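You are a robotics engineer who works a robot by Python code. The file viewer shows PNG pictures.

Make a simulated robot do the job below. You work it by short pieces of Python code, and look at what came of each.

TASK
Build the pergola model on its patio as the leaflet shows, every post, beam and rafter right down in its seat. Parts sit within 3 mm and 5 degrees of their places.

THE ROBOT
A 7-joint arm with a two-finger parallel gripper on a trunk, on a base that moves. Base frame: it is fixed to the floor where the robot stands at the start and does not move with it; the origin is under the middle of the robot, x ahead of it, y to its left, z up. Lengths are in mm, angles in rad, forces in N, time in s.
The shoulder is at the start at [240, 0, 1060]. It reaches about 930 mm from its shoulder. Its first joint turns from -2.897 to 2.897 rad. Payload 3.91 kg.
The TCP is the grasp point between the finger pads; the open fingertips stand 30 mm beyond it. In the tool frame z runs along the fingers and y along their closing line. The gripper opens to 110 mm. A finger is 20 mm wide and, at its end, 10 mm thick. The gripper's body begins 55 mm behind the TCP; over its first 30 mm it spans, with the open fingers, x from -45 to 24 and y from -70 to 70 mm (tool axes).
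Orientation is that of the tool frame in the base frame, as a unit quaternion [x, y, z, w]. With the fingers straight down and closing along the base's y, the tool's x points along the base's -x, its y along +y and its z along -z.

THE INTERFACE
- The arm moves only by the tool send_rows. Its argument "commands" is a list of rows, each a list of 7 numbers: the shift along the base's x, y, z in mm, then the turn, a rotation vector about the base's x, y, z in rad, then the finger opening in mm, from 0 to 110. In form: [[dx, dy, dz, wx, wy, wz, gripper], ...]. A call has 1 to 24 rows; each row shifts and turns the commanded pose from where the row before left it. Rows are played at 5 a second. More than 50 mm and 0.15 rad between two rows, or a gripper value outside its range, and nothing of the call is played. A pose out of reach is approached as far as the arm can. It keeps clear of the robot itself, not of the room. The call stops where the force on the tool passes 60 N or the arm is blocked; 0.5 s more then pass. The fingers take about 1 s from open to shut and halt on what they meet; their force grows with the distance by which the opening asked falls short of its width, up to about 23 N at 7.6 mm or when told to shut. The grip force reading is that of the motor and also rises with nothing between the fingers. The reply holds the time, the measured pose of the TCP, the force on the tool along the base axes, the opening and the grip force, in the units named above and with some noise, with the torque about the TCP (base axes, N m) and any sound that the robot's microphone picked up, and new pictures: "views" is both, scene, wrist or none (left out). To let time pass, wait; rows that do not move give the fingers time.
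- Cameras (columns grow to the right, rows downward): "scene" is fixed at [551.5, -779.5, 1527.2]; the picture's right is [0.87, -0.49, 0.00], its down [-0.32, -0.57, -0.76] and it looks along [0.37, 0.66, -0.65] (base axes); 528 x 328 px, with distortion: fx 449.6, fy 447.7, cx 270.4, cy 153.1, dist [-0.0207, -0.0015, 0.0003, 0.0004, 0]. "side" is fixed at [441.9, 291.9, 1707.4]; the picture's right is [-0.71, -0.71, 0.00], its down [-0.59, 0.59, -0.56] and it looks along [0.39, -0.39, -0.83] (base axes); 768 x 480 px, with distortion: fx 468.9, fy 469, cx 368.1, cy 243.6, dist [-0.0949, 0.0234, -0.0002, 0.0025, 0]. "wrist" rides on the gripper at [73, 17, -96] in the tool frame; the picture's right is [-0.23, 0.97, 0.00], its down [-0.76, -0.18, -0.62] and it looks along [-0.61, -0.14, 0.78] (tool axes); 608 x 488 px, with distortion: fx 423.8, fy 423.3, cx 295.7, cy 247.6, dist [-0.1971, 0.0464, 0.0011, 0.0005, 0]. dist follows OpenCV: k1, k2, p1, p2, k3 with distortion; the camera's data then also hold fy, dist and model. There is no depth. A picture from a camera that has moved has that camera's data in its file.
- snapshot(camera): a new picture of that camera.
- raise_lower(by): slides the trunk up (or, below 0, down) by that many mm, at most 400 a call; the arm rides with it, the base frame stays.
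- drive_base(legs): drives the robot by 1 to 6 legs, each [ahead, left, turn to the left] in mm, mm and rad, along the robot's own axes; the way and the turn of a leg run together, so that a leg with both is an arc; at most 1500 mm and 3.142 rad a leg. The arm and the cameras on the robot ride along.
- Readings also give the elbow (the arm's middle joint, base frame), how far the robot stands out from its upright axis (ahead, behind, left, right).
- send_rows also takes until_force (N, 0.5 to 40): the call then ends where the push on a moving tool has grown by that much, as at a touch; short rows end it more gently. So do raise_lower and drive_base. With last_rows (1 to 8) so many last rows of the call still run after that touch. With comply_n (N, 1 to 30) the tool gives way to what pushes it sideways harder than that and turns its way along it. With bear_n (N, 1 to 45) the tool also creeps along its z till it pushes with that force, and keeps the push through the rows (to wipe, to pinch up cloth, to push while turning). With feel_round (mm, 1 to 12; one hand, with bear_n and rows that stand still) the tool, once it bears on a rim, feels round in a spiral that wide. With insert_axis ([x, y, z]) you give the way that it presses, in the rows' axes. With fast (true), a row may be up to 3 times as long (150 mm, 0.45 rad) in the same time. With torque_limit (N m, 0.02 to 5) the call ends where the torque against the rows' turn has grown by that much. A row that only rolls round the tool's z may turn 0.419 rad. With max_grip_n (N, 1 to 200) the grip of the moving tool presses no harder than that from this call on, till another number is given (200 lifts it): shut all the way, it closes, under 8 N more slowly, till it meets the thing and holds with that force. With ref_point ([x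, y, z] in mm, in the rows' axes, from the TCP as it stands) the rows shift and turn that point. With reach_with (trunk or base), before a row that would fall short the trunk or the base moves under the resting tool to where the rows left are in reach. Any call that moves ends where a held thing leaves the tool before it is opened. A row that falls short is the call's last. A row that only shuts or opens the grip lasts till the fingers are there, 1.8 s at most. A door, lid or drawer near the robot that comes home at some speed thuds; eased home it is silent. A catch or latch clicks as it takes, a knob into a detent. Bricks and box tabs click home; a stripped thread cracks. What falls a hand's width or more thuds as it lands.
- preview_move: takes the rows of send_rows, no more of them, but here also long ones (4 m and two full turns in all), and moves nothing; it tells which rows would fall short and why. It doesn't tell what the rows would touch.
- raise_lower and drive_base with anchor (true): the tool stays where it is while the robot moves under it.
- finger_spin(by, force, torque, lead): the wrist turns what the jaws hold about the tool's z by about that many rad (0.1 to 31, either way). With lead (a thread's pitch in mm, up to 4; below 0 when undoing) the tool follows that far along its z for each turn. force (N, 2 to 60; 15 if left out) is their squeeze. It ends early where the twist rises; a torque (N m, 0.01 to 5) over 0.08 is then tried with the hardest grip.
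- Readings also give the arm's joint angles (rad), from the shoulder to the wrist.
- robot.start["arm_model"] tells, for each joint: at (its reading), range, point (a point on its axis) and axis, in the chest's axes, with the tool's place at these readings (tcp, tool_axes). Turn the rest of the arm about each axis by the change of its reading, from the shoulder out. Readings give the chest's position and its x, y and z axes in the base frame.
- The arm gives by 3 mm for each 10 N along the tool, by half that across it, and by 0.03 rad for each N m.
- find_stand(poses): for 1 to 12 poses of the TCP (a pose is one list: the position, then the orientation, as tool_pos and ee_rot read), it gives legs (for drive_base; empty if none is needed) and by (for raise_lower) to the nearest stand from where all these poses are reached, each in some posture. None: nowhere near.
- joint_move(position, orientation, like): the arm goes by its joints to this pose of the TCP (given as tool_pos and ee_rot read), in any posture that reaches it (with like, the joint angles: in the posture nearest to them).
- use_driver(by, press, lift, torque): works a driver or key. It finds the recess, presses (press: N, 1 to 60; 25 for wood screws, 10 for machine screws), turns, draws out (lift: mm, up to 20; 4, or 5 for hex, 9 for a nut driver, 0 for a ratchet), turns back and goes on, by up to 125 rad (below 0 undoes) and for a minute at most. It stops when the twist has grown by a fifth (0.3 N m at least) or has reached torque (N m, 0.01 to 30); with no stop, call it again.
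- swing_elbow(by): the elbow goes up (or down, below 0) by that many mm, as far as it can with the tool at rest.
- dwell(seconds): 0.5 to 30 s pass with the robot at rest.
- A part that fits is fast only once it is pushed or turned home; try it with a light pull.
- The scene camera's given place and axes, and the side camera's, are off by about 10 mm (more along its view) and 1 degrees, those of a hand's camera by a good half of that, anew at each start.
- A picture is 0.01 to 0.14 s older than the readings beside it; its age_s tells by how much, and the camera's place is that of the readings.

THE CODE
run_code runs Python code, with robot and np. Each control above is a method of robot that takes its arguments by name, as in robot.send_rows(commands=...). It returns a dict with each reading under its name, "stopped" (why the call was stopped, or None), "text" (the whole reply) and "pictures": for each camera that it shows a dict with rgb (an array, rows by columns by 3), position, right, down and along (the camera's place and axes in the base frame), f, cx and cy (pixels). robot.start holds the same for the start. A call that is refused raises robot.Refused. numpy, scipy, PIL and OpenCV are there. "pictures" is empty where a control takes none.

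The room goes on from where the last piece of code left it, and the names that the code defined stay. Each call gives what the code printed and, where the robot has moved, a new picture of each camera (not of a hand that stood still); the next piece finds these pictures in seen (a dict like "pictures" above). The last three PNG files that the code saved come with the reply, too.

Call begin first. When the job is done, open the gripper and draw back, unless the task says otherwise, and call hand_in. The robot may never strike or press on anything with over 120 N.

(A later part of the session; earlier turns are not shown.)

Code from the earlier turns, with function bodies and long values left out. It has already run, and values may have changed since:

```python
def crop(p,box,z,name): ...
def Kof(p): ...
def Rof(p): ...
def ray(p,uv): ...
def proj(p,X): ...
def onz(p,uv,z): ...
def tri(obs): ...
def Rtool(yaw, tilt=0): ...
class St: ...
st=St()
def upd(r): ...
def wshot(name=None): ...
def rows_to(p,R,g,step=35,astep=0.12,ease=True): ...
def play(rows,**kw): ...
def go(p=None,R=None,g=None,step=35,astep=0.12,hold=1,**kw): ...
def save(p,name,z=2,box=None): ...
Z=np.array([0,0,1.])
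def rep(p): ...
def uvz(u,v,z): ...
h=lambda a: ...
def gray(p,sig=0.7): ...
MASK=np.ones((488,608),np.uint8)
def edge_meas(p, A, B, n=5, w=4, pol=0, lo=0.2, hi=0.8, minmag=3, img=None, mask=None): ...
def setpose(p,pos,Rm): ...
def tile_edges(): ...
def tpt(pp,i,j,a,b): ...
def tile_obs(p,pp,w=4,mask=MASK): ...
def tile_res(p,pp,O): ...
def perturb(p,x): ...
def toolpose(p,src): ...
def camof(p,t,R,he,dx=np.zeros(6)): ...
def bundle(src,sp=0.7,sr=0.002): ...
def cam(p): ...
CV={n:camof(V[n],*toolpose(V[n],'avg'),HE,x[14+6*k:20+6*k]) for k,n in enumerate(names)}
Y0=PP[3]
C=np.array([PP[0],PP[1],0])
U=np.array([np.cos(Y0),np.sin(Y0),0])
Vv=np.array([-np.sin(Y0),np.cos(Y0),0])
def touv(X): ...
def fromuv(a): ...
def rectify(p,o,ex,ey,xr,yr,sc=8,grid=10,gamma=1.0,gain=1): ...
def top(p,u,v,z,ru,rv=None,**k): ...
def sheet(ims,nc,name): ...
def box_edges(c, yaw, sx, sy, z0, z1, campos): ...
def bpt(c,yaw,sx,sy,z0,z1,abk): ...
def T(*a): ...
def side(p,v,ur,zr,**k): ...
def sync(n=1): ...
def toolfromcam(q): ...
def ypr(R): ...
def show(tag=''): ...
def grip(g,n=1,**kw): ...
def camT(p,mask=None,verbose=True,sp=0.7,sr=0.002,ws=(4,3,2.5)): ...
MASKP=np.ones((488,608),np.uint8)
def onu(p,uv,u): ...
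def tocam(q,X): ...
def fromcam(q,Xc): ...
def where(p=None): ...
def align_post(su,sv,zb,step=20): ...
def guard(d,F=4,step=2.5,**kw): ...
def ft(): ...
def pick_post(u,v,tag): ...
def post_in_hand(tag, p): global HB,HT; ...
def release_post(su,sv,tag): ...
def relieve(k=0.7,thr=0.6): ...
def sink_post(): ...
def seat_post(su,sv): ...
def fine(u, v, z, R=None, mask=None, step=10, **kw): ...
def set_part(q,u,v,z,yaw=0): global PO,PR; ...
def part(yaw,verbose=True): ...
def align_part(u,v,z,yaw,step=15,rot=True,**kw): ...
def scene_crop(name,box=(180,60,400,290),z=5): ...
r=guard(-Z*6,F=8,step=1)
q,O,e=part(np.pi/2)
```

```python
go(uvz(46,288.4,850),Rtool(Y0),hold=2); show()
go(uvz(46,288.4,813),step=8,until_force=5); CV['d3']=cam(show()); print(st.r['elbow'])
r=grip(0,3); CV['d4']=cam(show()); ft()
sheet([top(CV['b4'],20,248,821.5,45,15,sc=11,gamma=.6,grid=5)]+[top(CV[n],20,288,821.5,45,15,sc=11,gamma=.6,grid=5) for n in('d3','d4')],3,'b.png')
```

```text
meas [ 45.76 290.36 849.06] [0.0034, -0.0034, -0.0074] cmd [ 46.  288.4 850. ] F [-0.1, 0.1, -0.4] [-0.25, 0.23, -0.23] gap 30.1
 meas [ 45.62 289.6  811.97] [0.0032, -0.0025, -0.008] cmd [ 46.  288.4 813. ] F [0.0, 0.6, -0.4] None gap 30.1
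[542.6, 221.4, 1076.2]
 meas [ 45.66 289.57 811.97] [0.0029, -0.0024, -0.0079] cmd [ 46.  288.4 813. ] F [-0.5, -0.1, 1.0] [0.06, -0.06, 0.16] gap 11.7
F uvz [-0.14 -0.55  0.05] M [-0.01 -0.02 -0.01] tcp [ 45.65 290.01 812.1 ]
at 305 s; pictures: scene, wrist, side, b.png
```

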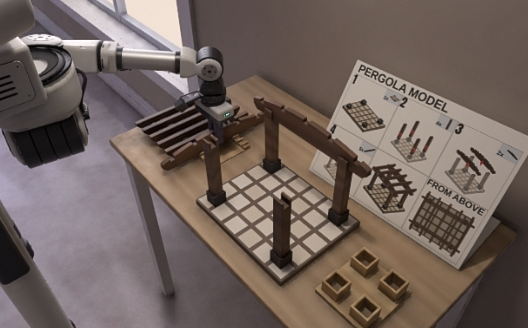

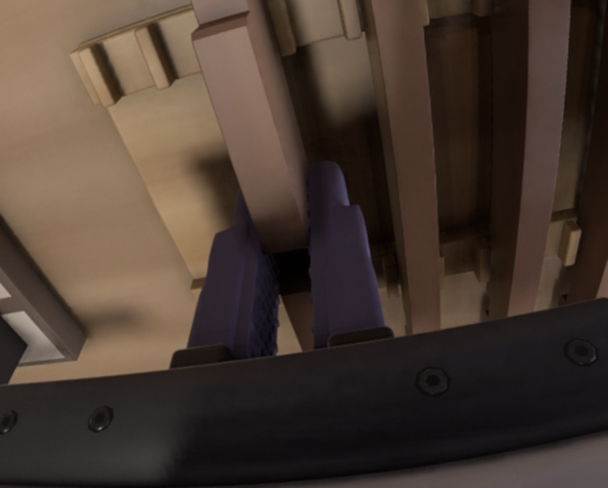

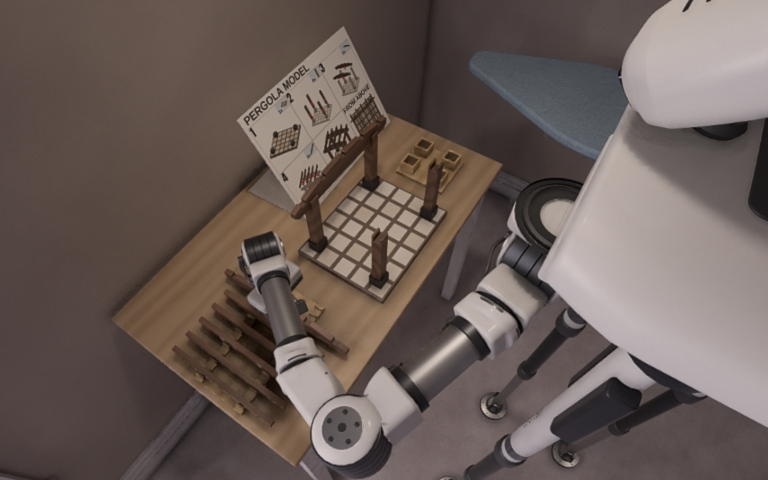

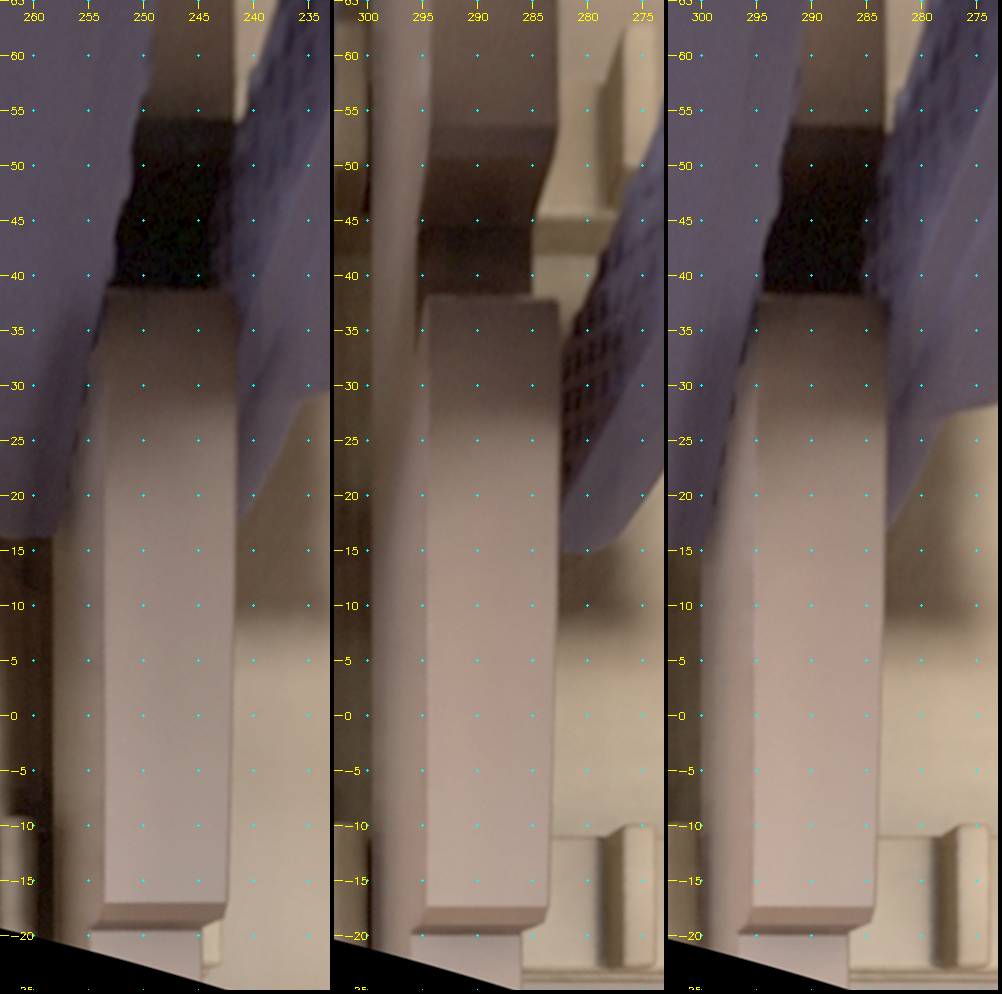

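```python
set_part(CV['d4'],45.7,289.25,770.5,-0.0075)
go(st.cp+Z*25,step=4,until_force=8); ft(); go(uvz(46,289,1070),step=25); ft()
go(uvz(-10,160,1070),Rtool(Y0+np.pi/4),astep=0.1); go(uvz(-60,0,1070),Rtool(Y0+np.pi/2),astep=0.1,hold=2); print(st.r['elbow'],st.r['joint angles'])
align_part(-85,0,1000,np.pi/2); align_part(-85,0,975,np.pi/2,step=8); q,O,e=part(np.pi/2)
im=rectify(q,C+Z*(O[2]+51),U,Vv,(-110,-60),(50,-70),sc=8,gamma=.6,grid=5); sheet([im],1,'a.png')
```

```text
F uvz [-0.2   0.18 -0.75] M [-0.03  0.02 -0.02] tcp [ 46.59 288.09 837.8 ]
F uvz [-0.01 -0.28 -1.32] M [-0.02  0.01  0.01] tcp [  45.73  289.39 1070.7 ]
[698.0, 147.3, 1266.7] [-0.881, 1.932, 1.269, 2.293, 1.105, 1.546, 0.117]
camT n 162 med 0.04 d [-0.88 -0.04  0.1 ] [-0.65  2.42  0.42]
part [ -59.21    2.41 1029.02] err rot uvz mrad [-1.55 -2.22 -7.35]
camT n 194 med 0.04 d [-0.4   0.24  0.04] [-0.41  1.62 -1.06]
part [-85.5   -1.14 999.91] err rot uvz mrad [-0.84 -2.09  0.02]
camT n 196 med 0.04 d [-0.11 -0.34  1.16] [-1.27 -0.94  1.45]
part [-85.1    0.72 974.81] err rot uvz mrad [ 2.95  2.35 -0.1 ]
at 321 s; pictures: scene, wrist, side, a.png
```

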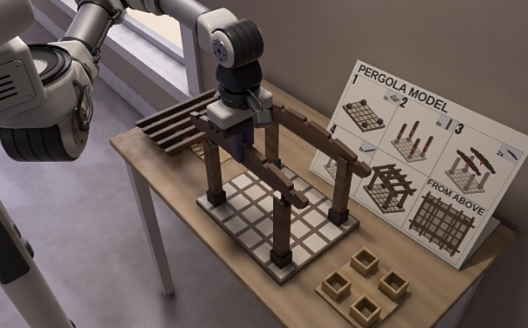

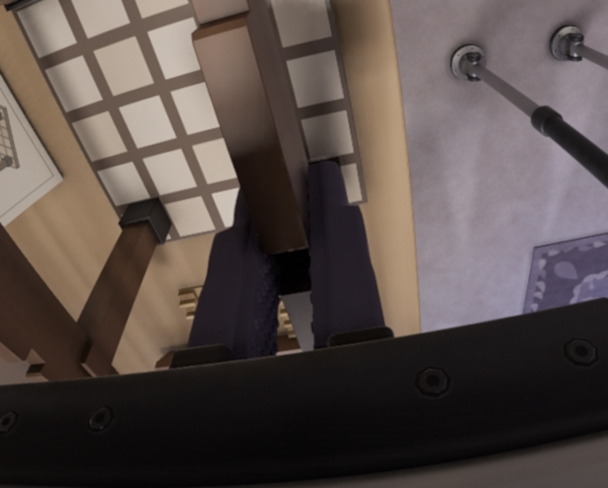

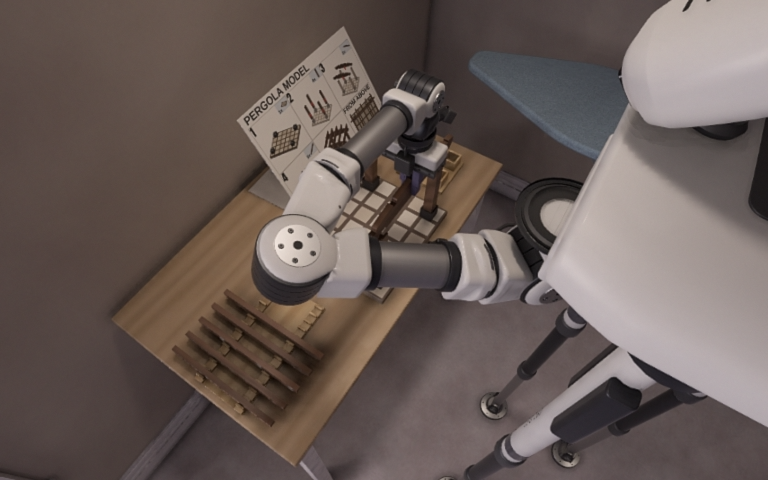

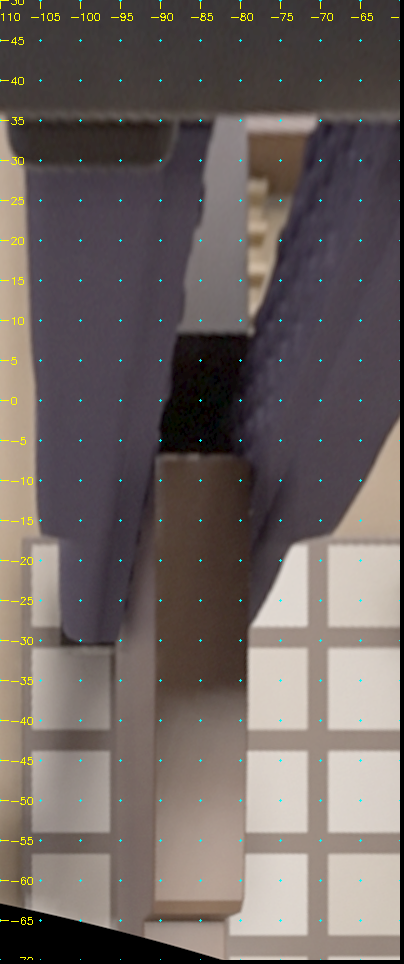

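```python
def creep(u,v,z,yaw,F=5,step=1.5):
    q,O,e=part(yaw,False); r=guard(uvz(u,v,z)-O,F=F,step=step); return r
def center(u,v,yaw,tol=0.35,n=3):
    for i in range(n):
        q,O,e=part(yaw,False); o=touv(O)
        if np.hypot(o[0]-u,o[1]-v)<tol: break
        go(st.cp+(uvz(u,v,o[2])-O)*0.8,hold=2)
H=np.pi/2
creep(-85,0,966,H); center(-85,0,H)
r=creep(-85,0,951,H,step=1.2); ft()
if not r['stopped']:
    center(-85,0,H); r=guard(-Z*14,F=5,step=1); ft()
q,O,e=part(H); scene_crop('a.png',(170,80,340,250),7)
```

```text
part [-85.1    0.72 974.81] err rot uvz mrad [ 2.95  2.34 -0.11]
part [-85.77  -0.25 965.9 ] err rot uvz mrad [ 3.39  3.49 -0.35]
part [-85.89  -0.11 965.97] err rot uvz mrad [ 3.74  3.69 -0.1 ]
part [-84.19  -0.11 966.25] err rot uvz mrad [3.65 4.97 0.02]
part [-84.06  -0.05 966.48] err rot uvz mrad [3.84 4.85 0.2 ]
F uvz [ 0.06  0.01 -1.26] M [-0.    0.03  0.02] tcp [-86.35   0.94 992.  ]
part [-86.38   1.1  950.3 ] err rot uvz mrad [3.94 3.8  0.07]
part [-85.53   0.39 950.03] err rot uvz mrad [ 3.91  4.24 -0.09]
part [-84.67  -0.35 950.72] err rot uvz mrad [4.3  4.26 0.02]
STOPPED: stopped in row 11: the force on the tool changed by as much as was asked; the commanded pose now lies on the row's line, as far along as the tool got
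F uvz [0.12 0.28 0.48] M [-0.09 -0.01 -0.02] tcp [-84.1   -0.53 983.6 ]
camT n 203 med 0.03 d [-0.37  0.14  0.04] [-0.18 -0.21  1.86]
part [-84.53  -0.7  942.59] err rot uvz mrad [ 1.03  4.1  -0.35]
at 333 s; pictures: scene, wrist, side, a.png
```

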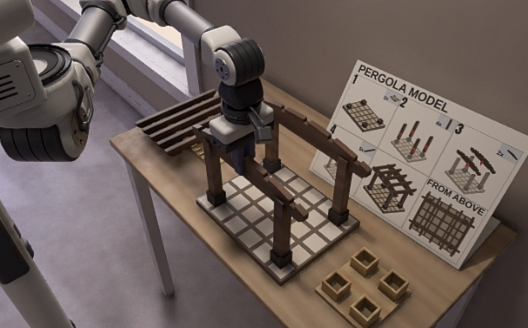

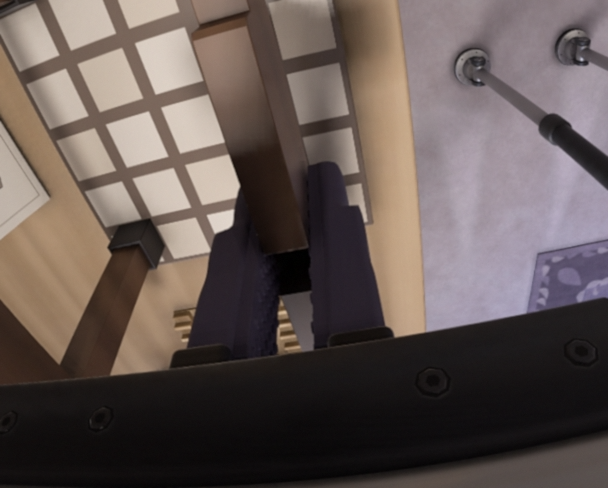

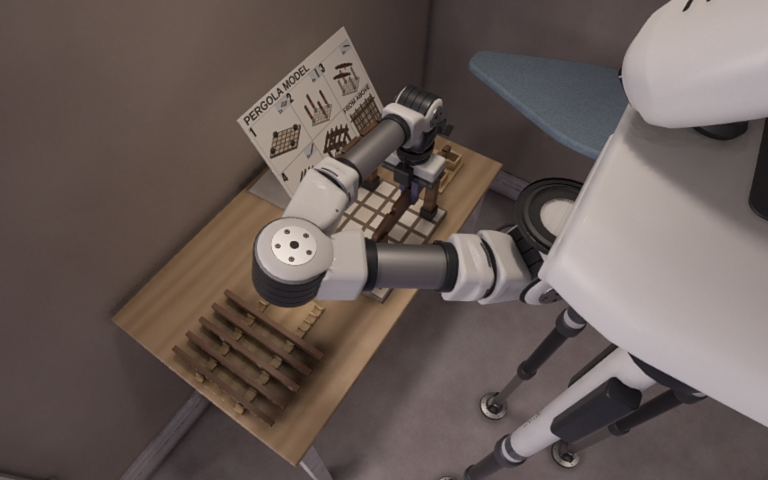

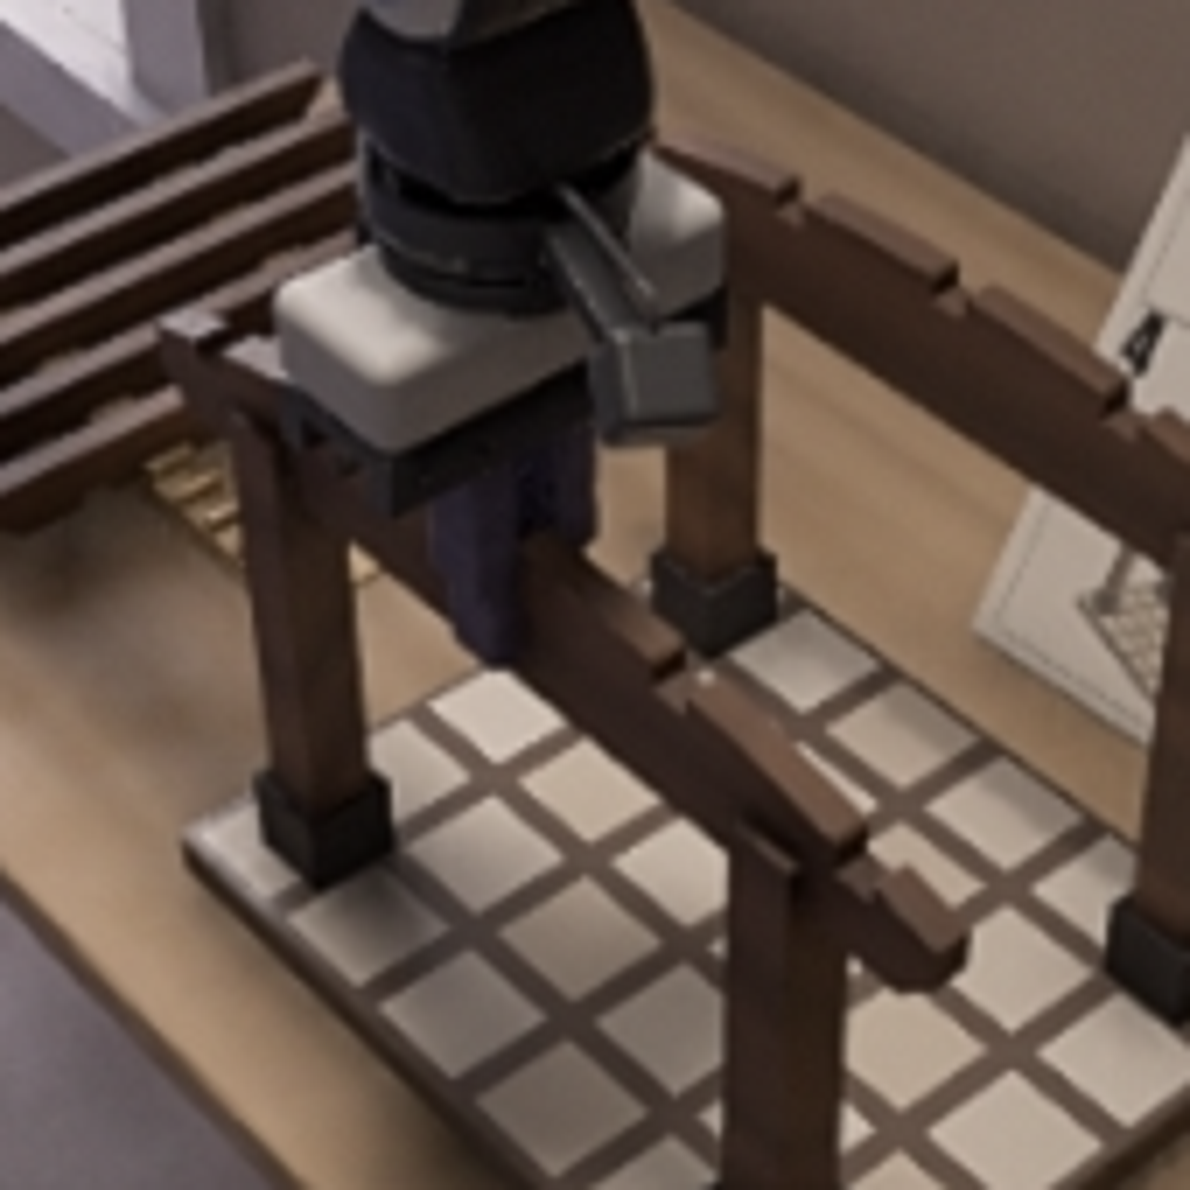

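```python
r=guard(-Z*6,F=8,step=1); ft(); q,O,e=part(H)
grip(36,2); go(st.cp+Z*85,step=15); go(uvz(-60,0,1090),Rtool(Y0+np.pi/4),g=110); go(uvz(-10,0,1110),Rtool(Y0,-0.45),hold=2); CV['v1']=camT(wshot(),MASK)
print(touv(CV['v1']['position']))
go(uvz(80,0,1100),Rtool(Y0,-0.45),hold=2); CV['v2']=camT(wshot(),MASK)
print(touv(CV['v2']['position']))
sheet([top(CV['v1'],-85,0,984.3,18,180,sc=4,gamma=.6),top(CV['v1'],85,0,984.3,18,180,sc=4,gamma=.6),top(CV['v2'],85,0,984.3,18,180,sc=4,gamma=.6)],1,'a.png'); save(CV['v1'],'1.png')
```

```text
STOPPED: stopped in row 4: the force on the tool changed by as much as was asked; the commanded pose now lies on the row's line, as far along as the tool got
F uvz [-0.44 -0.01  0.26] M [-0.09  0.02  0.01] tcp [-84.1   -0.53 983.6 ]
camT n 201 med 0.04 d [-0.31  0.11  0.04] [-0.13 -0.18  1.76]
part [-84.5   -0.72 942.59] err rot uvz mrad [ 1.12  4.07 -0.54]
camT n 357 med 0.04 d [ 0.37  0.3  -0.31] [-0.37 -1.96 -0.39]
[ -35.29   19.81 1227.42]
camT n 341 med 0.05 d [ 0.76  0.9  -0.61] [-0.62 -1.02  1.23]
[  54.34   19.91 1218.92]
at 345 s; pictures: scene, wrist, side, a.png, 1.png
```

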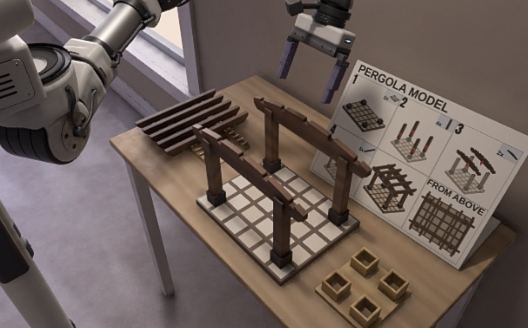

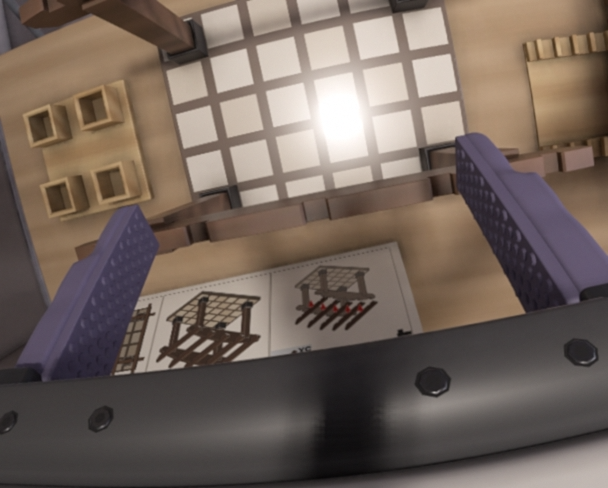

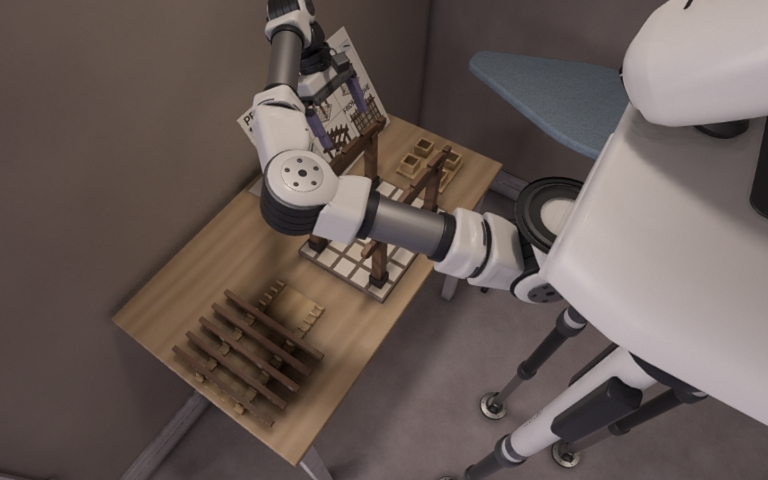

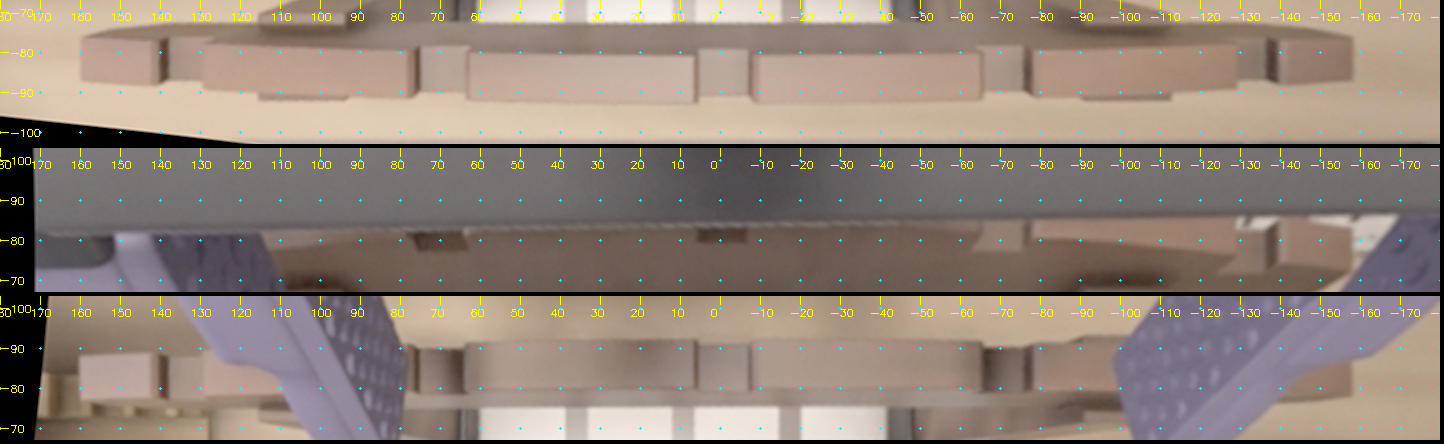

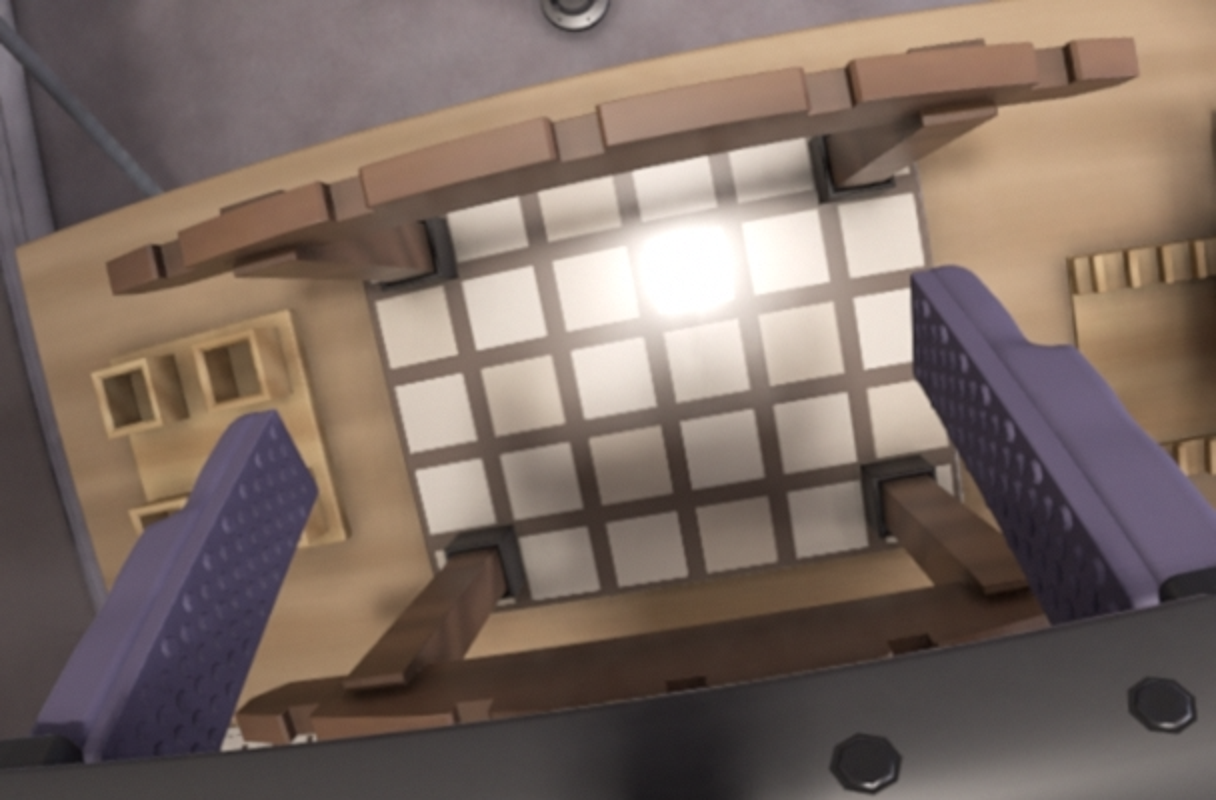

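```python
go(uvz(20,100,1100),Rtool(Y0),g=110); go(uvz(0,350,1080),Rtool(Y0))
for n,(u,v,z,t) in dict(e0=(-30,350,880,-0.35),e1=(20,390,880,-0.6),e2=(-30,440,880,-0.35)).items():
    go(uvz(u,v,z),Rtool(Y0,t),hold=3); CV[n]=cam(sync()); print(touv(CV[n]['position']),st.r['joint angles'],st.r['elbow'])
sheet([side(CV['r2'],483.3,(-100,195),(805,760),sc=5,gamma=.6),side(CV['r2'],443.3,(-100,195),(805,760),sc=5,gamma=.6),side(CV['r3'],363.3,(-100,195),(805,760),sc=5,gamma=.6)],1,'a.png')
sheet([top(CV[n],-40,410,794.5,60,100,sc=6,gamma=.6) for n in('e0','e2')],1,'b.png'); save(CV['e1'],'1.png')
```

```text
[-66.69 368.63 994.53] [-1.457, 1.604, 1.747, 1.915, 1.447, 1.709, 2.684] [516.8, 229.3, 1137.9]
[  12.19  406.89 1000.41] [-1.196, 1.693, 1.911, 1.501, 1.269, 1.824, 2.892] [607.2, 213.5, 1159.8]
[-68.66 459.26 995.4 ] [-1.494, 1.73, 1.852, 1.731, 1.386, 1.613, 2.953] [503.8, 226.1, 1176.0]
at 356 s; pictures: scene, wrist, side, a.png, b.png, 1.png
```

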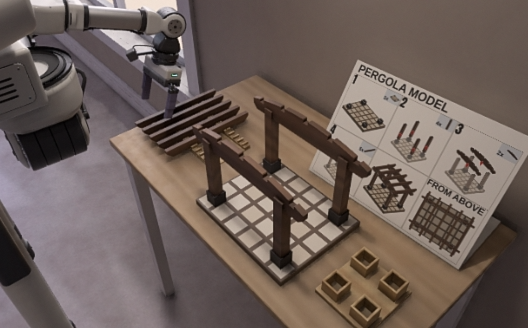

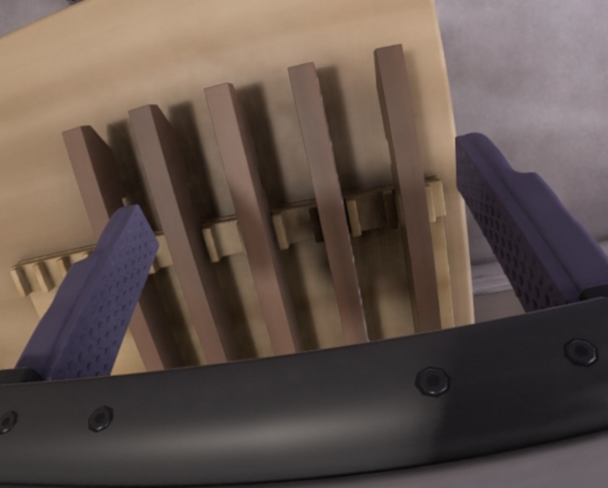

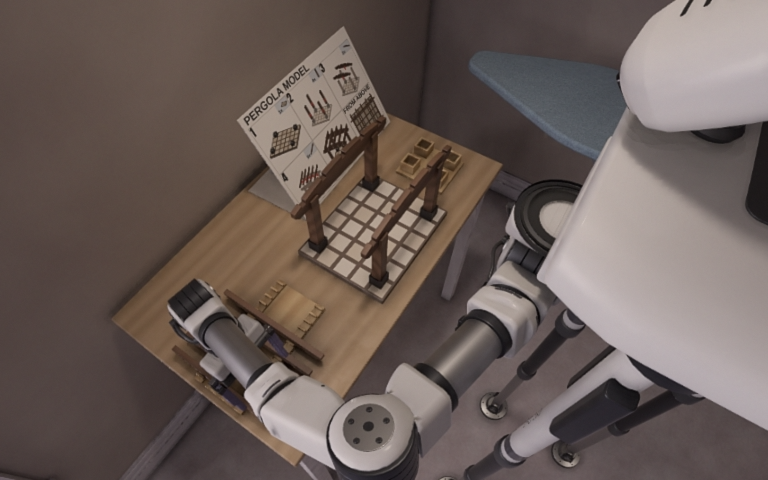

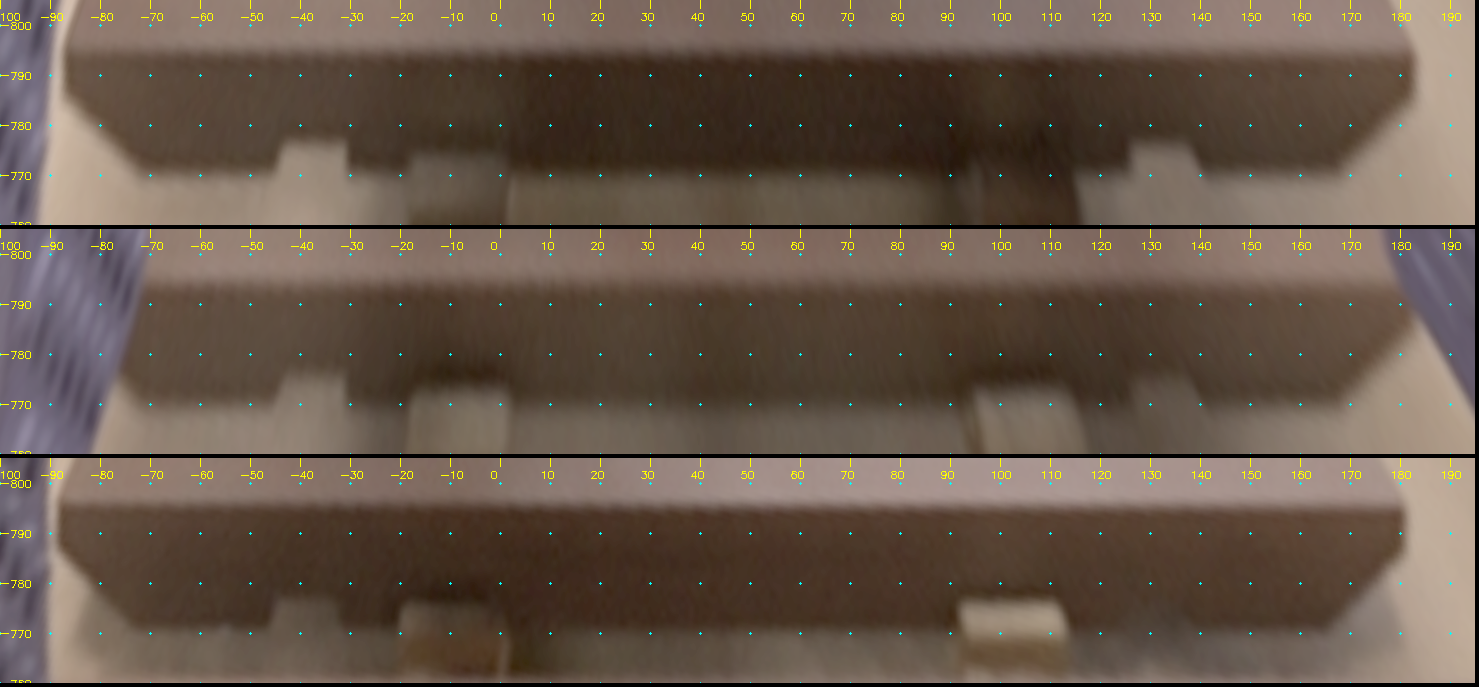

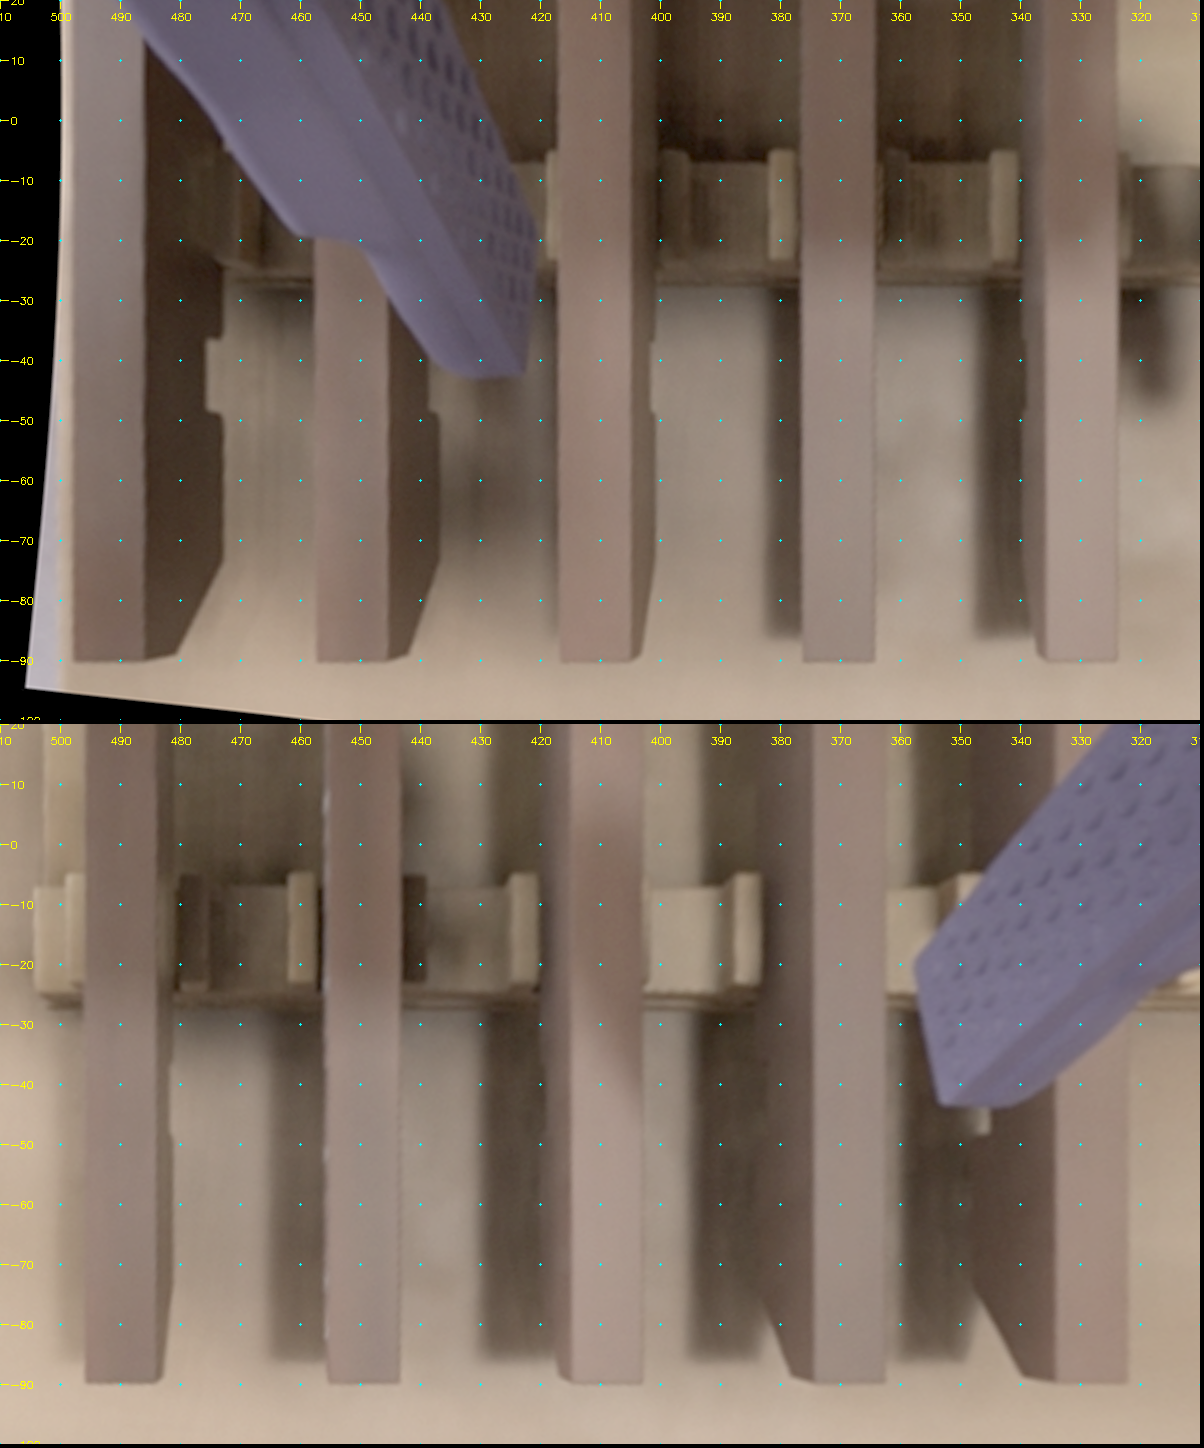

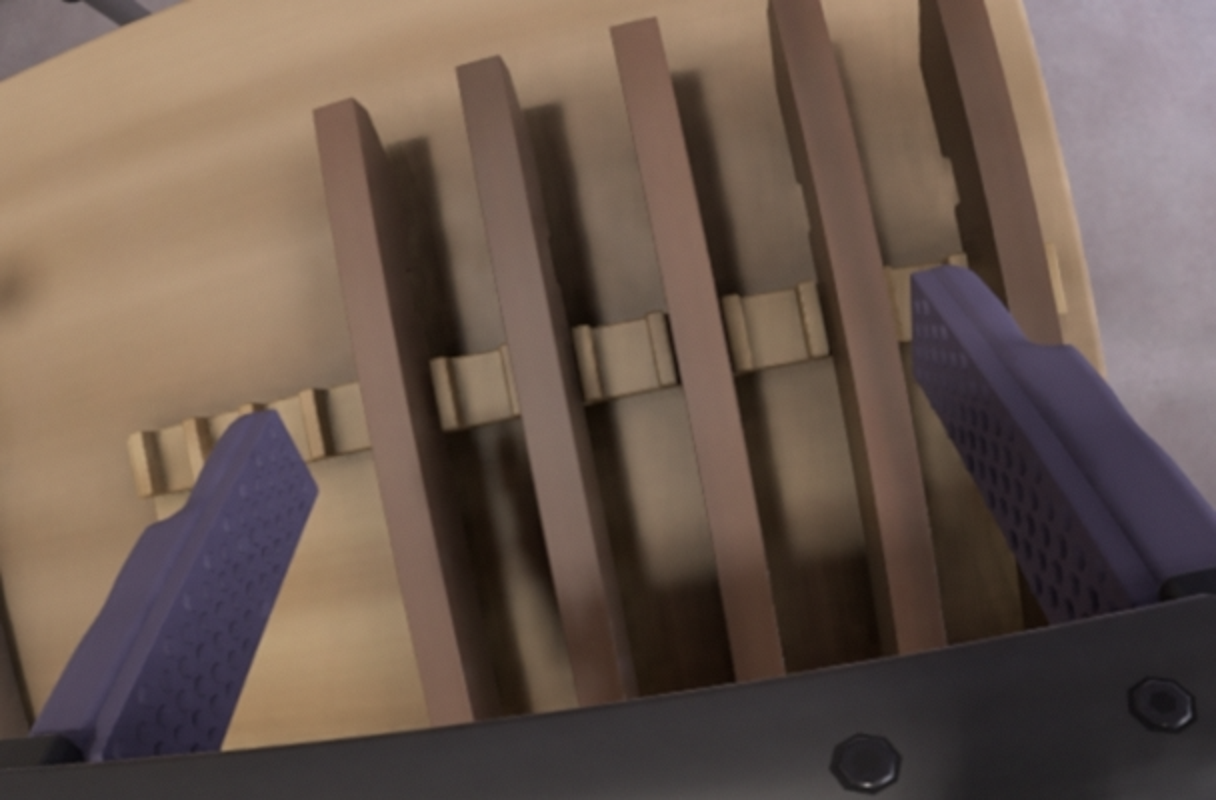

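```python
sheet([top(CV[n],-10,385,z,16,45,sc=8,gamma=.6,grid=5) for z in(779,) for n in('e0','e1','e2')]+[top(CV[n],-88,385,794.5,10,45,sc=8,gamma=.6,grid=5) for n in('e0','e1','e2')],2,'a.png')
go(uvz(20,400,900),Rtool(Y0),g=28)
print(robot.preview_move(commands=rows_to(uvz(45,489.5,803),Rtool(Y0),28,step=200,ease=False))['text'])
go(uvz(45,329,860),Rtool(Y0),hold=2); CV['f0']=cam(sync()); show(); print(st.r['joint angles'],st.r['elbow'])
sheet([top(CV['f0'],30,329,794.5,50,25,sc=9,gamma=.6,grid=5)],1,'b.png')
```

```text
would fall short: row 1 (row 1: joint 7 at its end (1 is at the shoulder); short by 32.0 mm and 0.0 rad; another posture of the arm reaches the last pose; with reach_with the robot looks for a place from which the rows are in reach)
 meas [ 46.52 328.2  859.43] [-0.0005, 0.0003, -0.0005] cmd [ 46.52 328.2  859.43] F [-0.6, 0.1, -0.6] [0.12, -0.27, -0.45] gap 28.2
[-1.407, 1.66, 1.799, 1.934, 1.571, 1.325, 2.625] [535.9, 225.0, 1150.1]
at 359 s; pictures: scene, wrist, side, a.png, b.png
```

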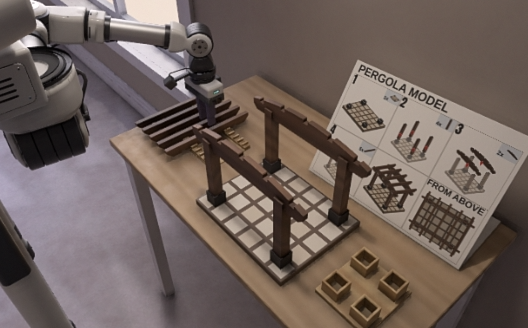

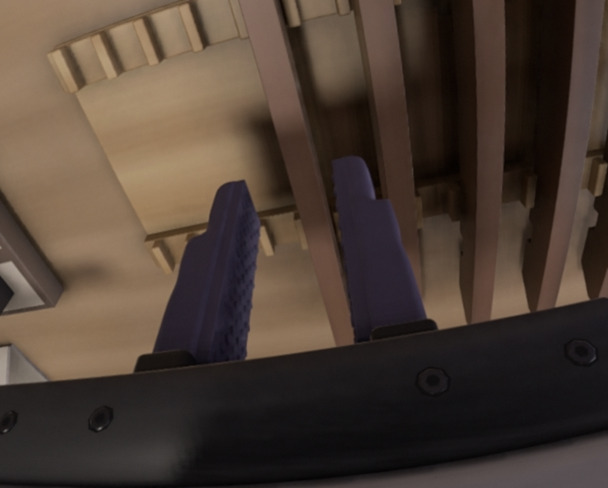

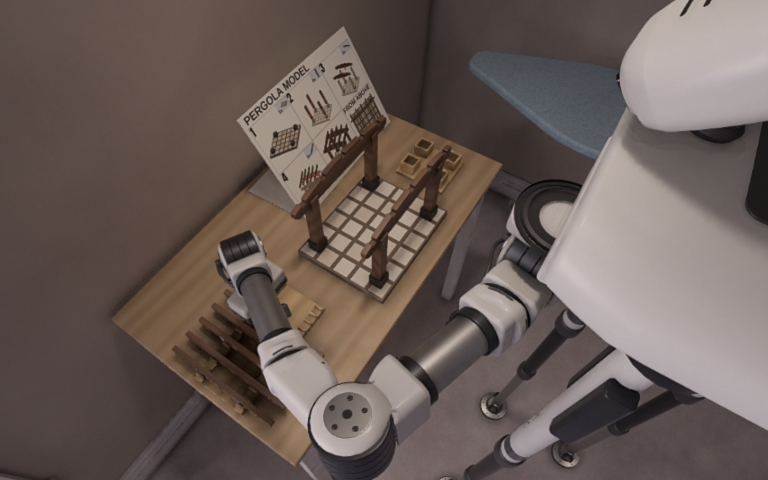

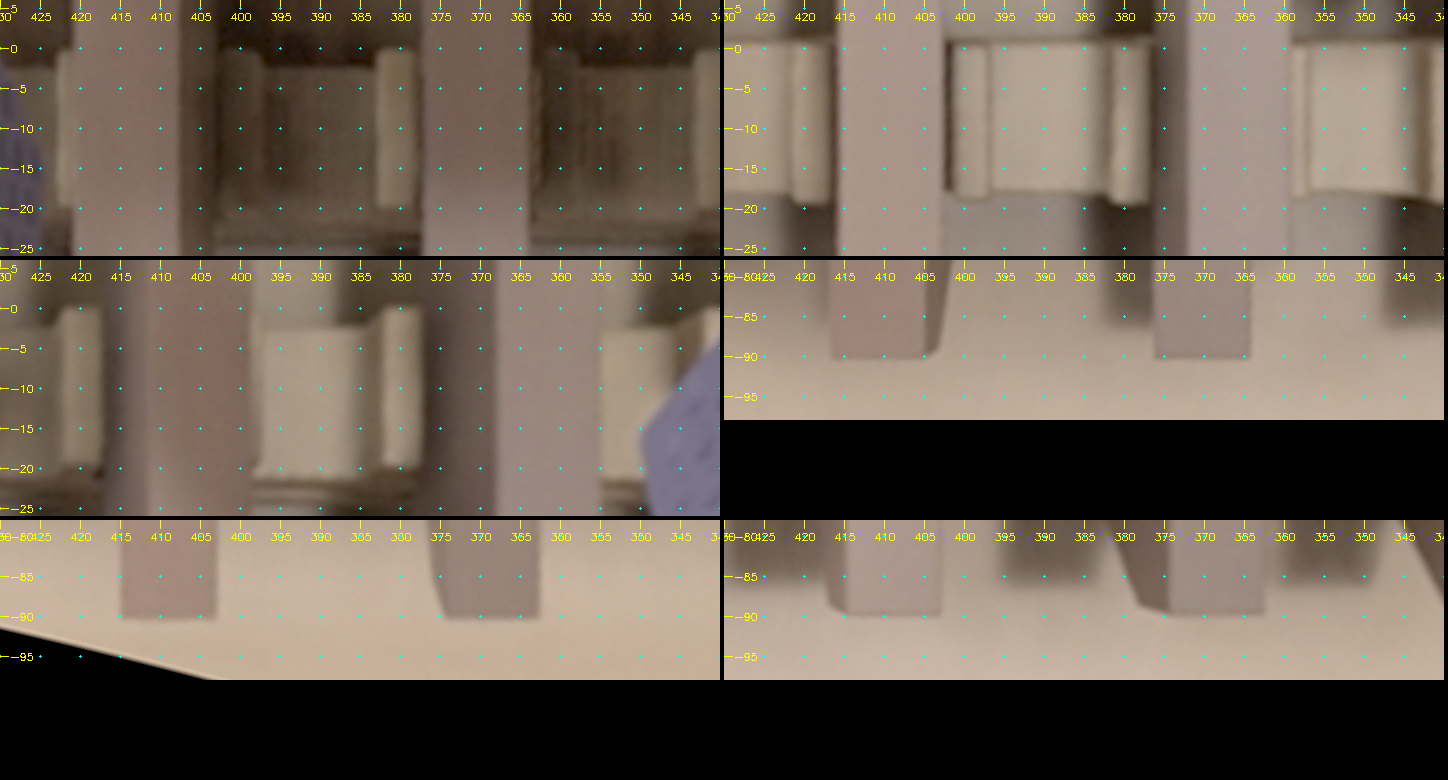

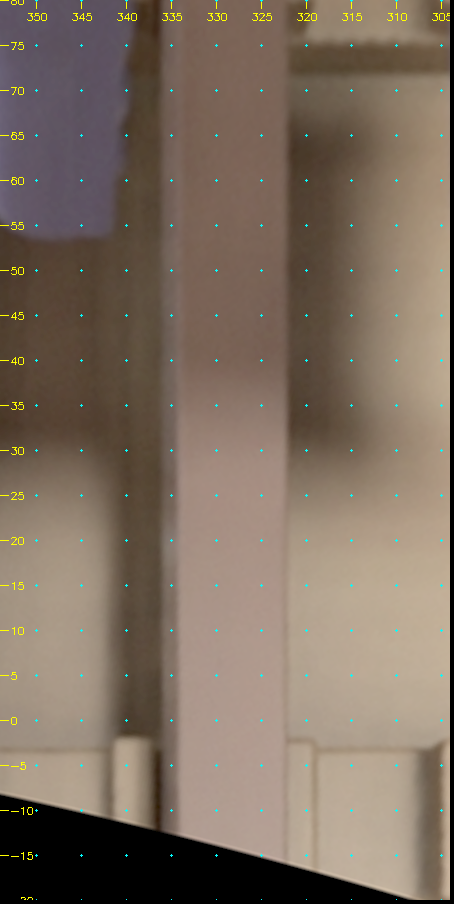

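```python
def grab_rafter(u,v,yaw,tag):
    go(uvz(u,v,840),Rtool(Y0+yaw),hold=2); sync()
    go(uvz(u,v,804),Rtool(Y0+yaw),step=6,until_force=5); CV[tag+'o']=cam(show())
    r=grip(0,3); CV[tag]=cam(show()); ft(); assert 10<r['finger_gap']<13.5
    sg=1 if yaw==0 else -1
    sheet([top(CV[tag],u-sg*25,v,794.5,40,15,sc=12,gamma=.6,grid=5),top(CV[tag],u-sg*50,v,779,20,35,sc=12,gamma=.6,grid=5)],2,'b.png')
grab_rafter(46,328.5,0,'f1')
```

```text
meas [ 47.87 326.63 804.3 ] [-0.0003, 0.0002, 0.0064] cmd [ 46.  328.5 804. ] F [-0.2, 1.4, 0.1] None gap 28.2
 meas [ 47.33 327.35 804.14] [0.0014, 0.0, 0.0023] cmd [ 46.  328.5 804. ] F [-0.5, 1.3, 0.1] [-0.07, 0.85, 0.06] gap 10.9
F uvz [0.15 1.93 0.04] M [ 0.08 -0.01 -0.12] tcp [ 46.89 326.9  804.7 ]
at 364 s; pictures: scene, wrist, side, b.png
```

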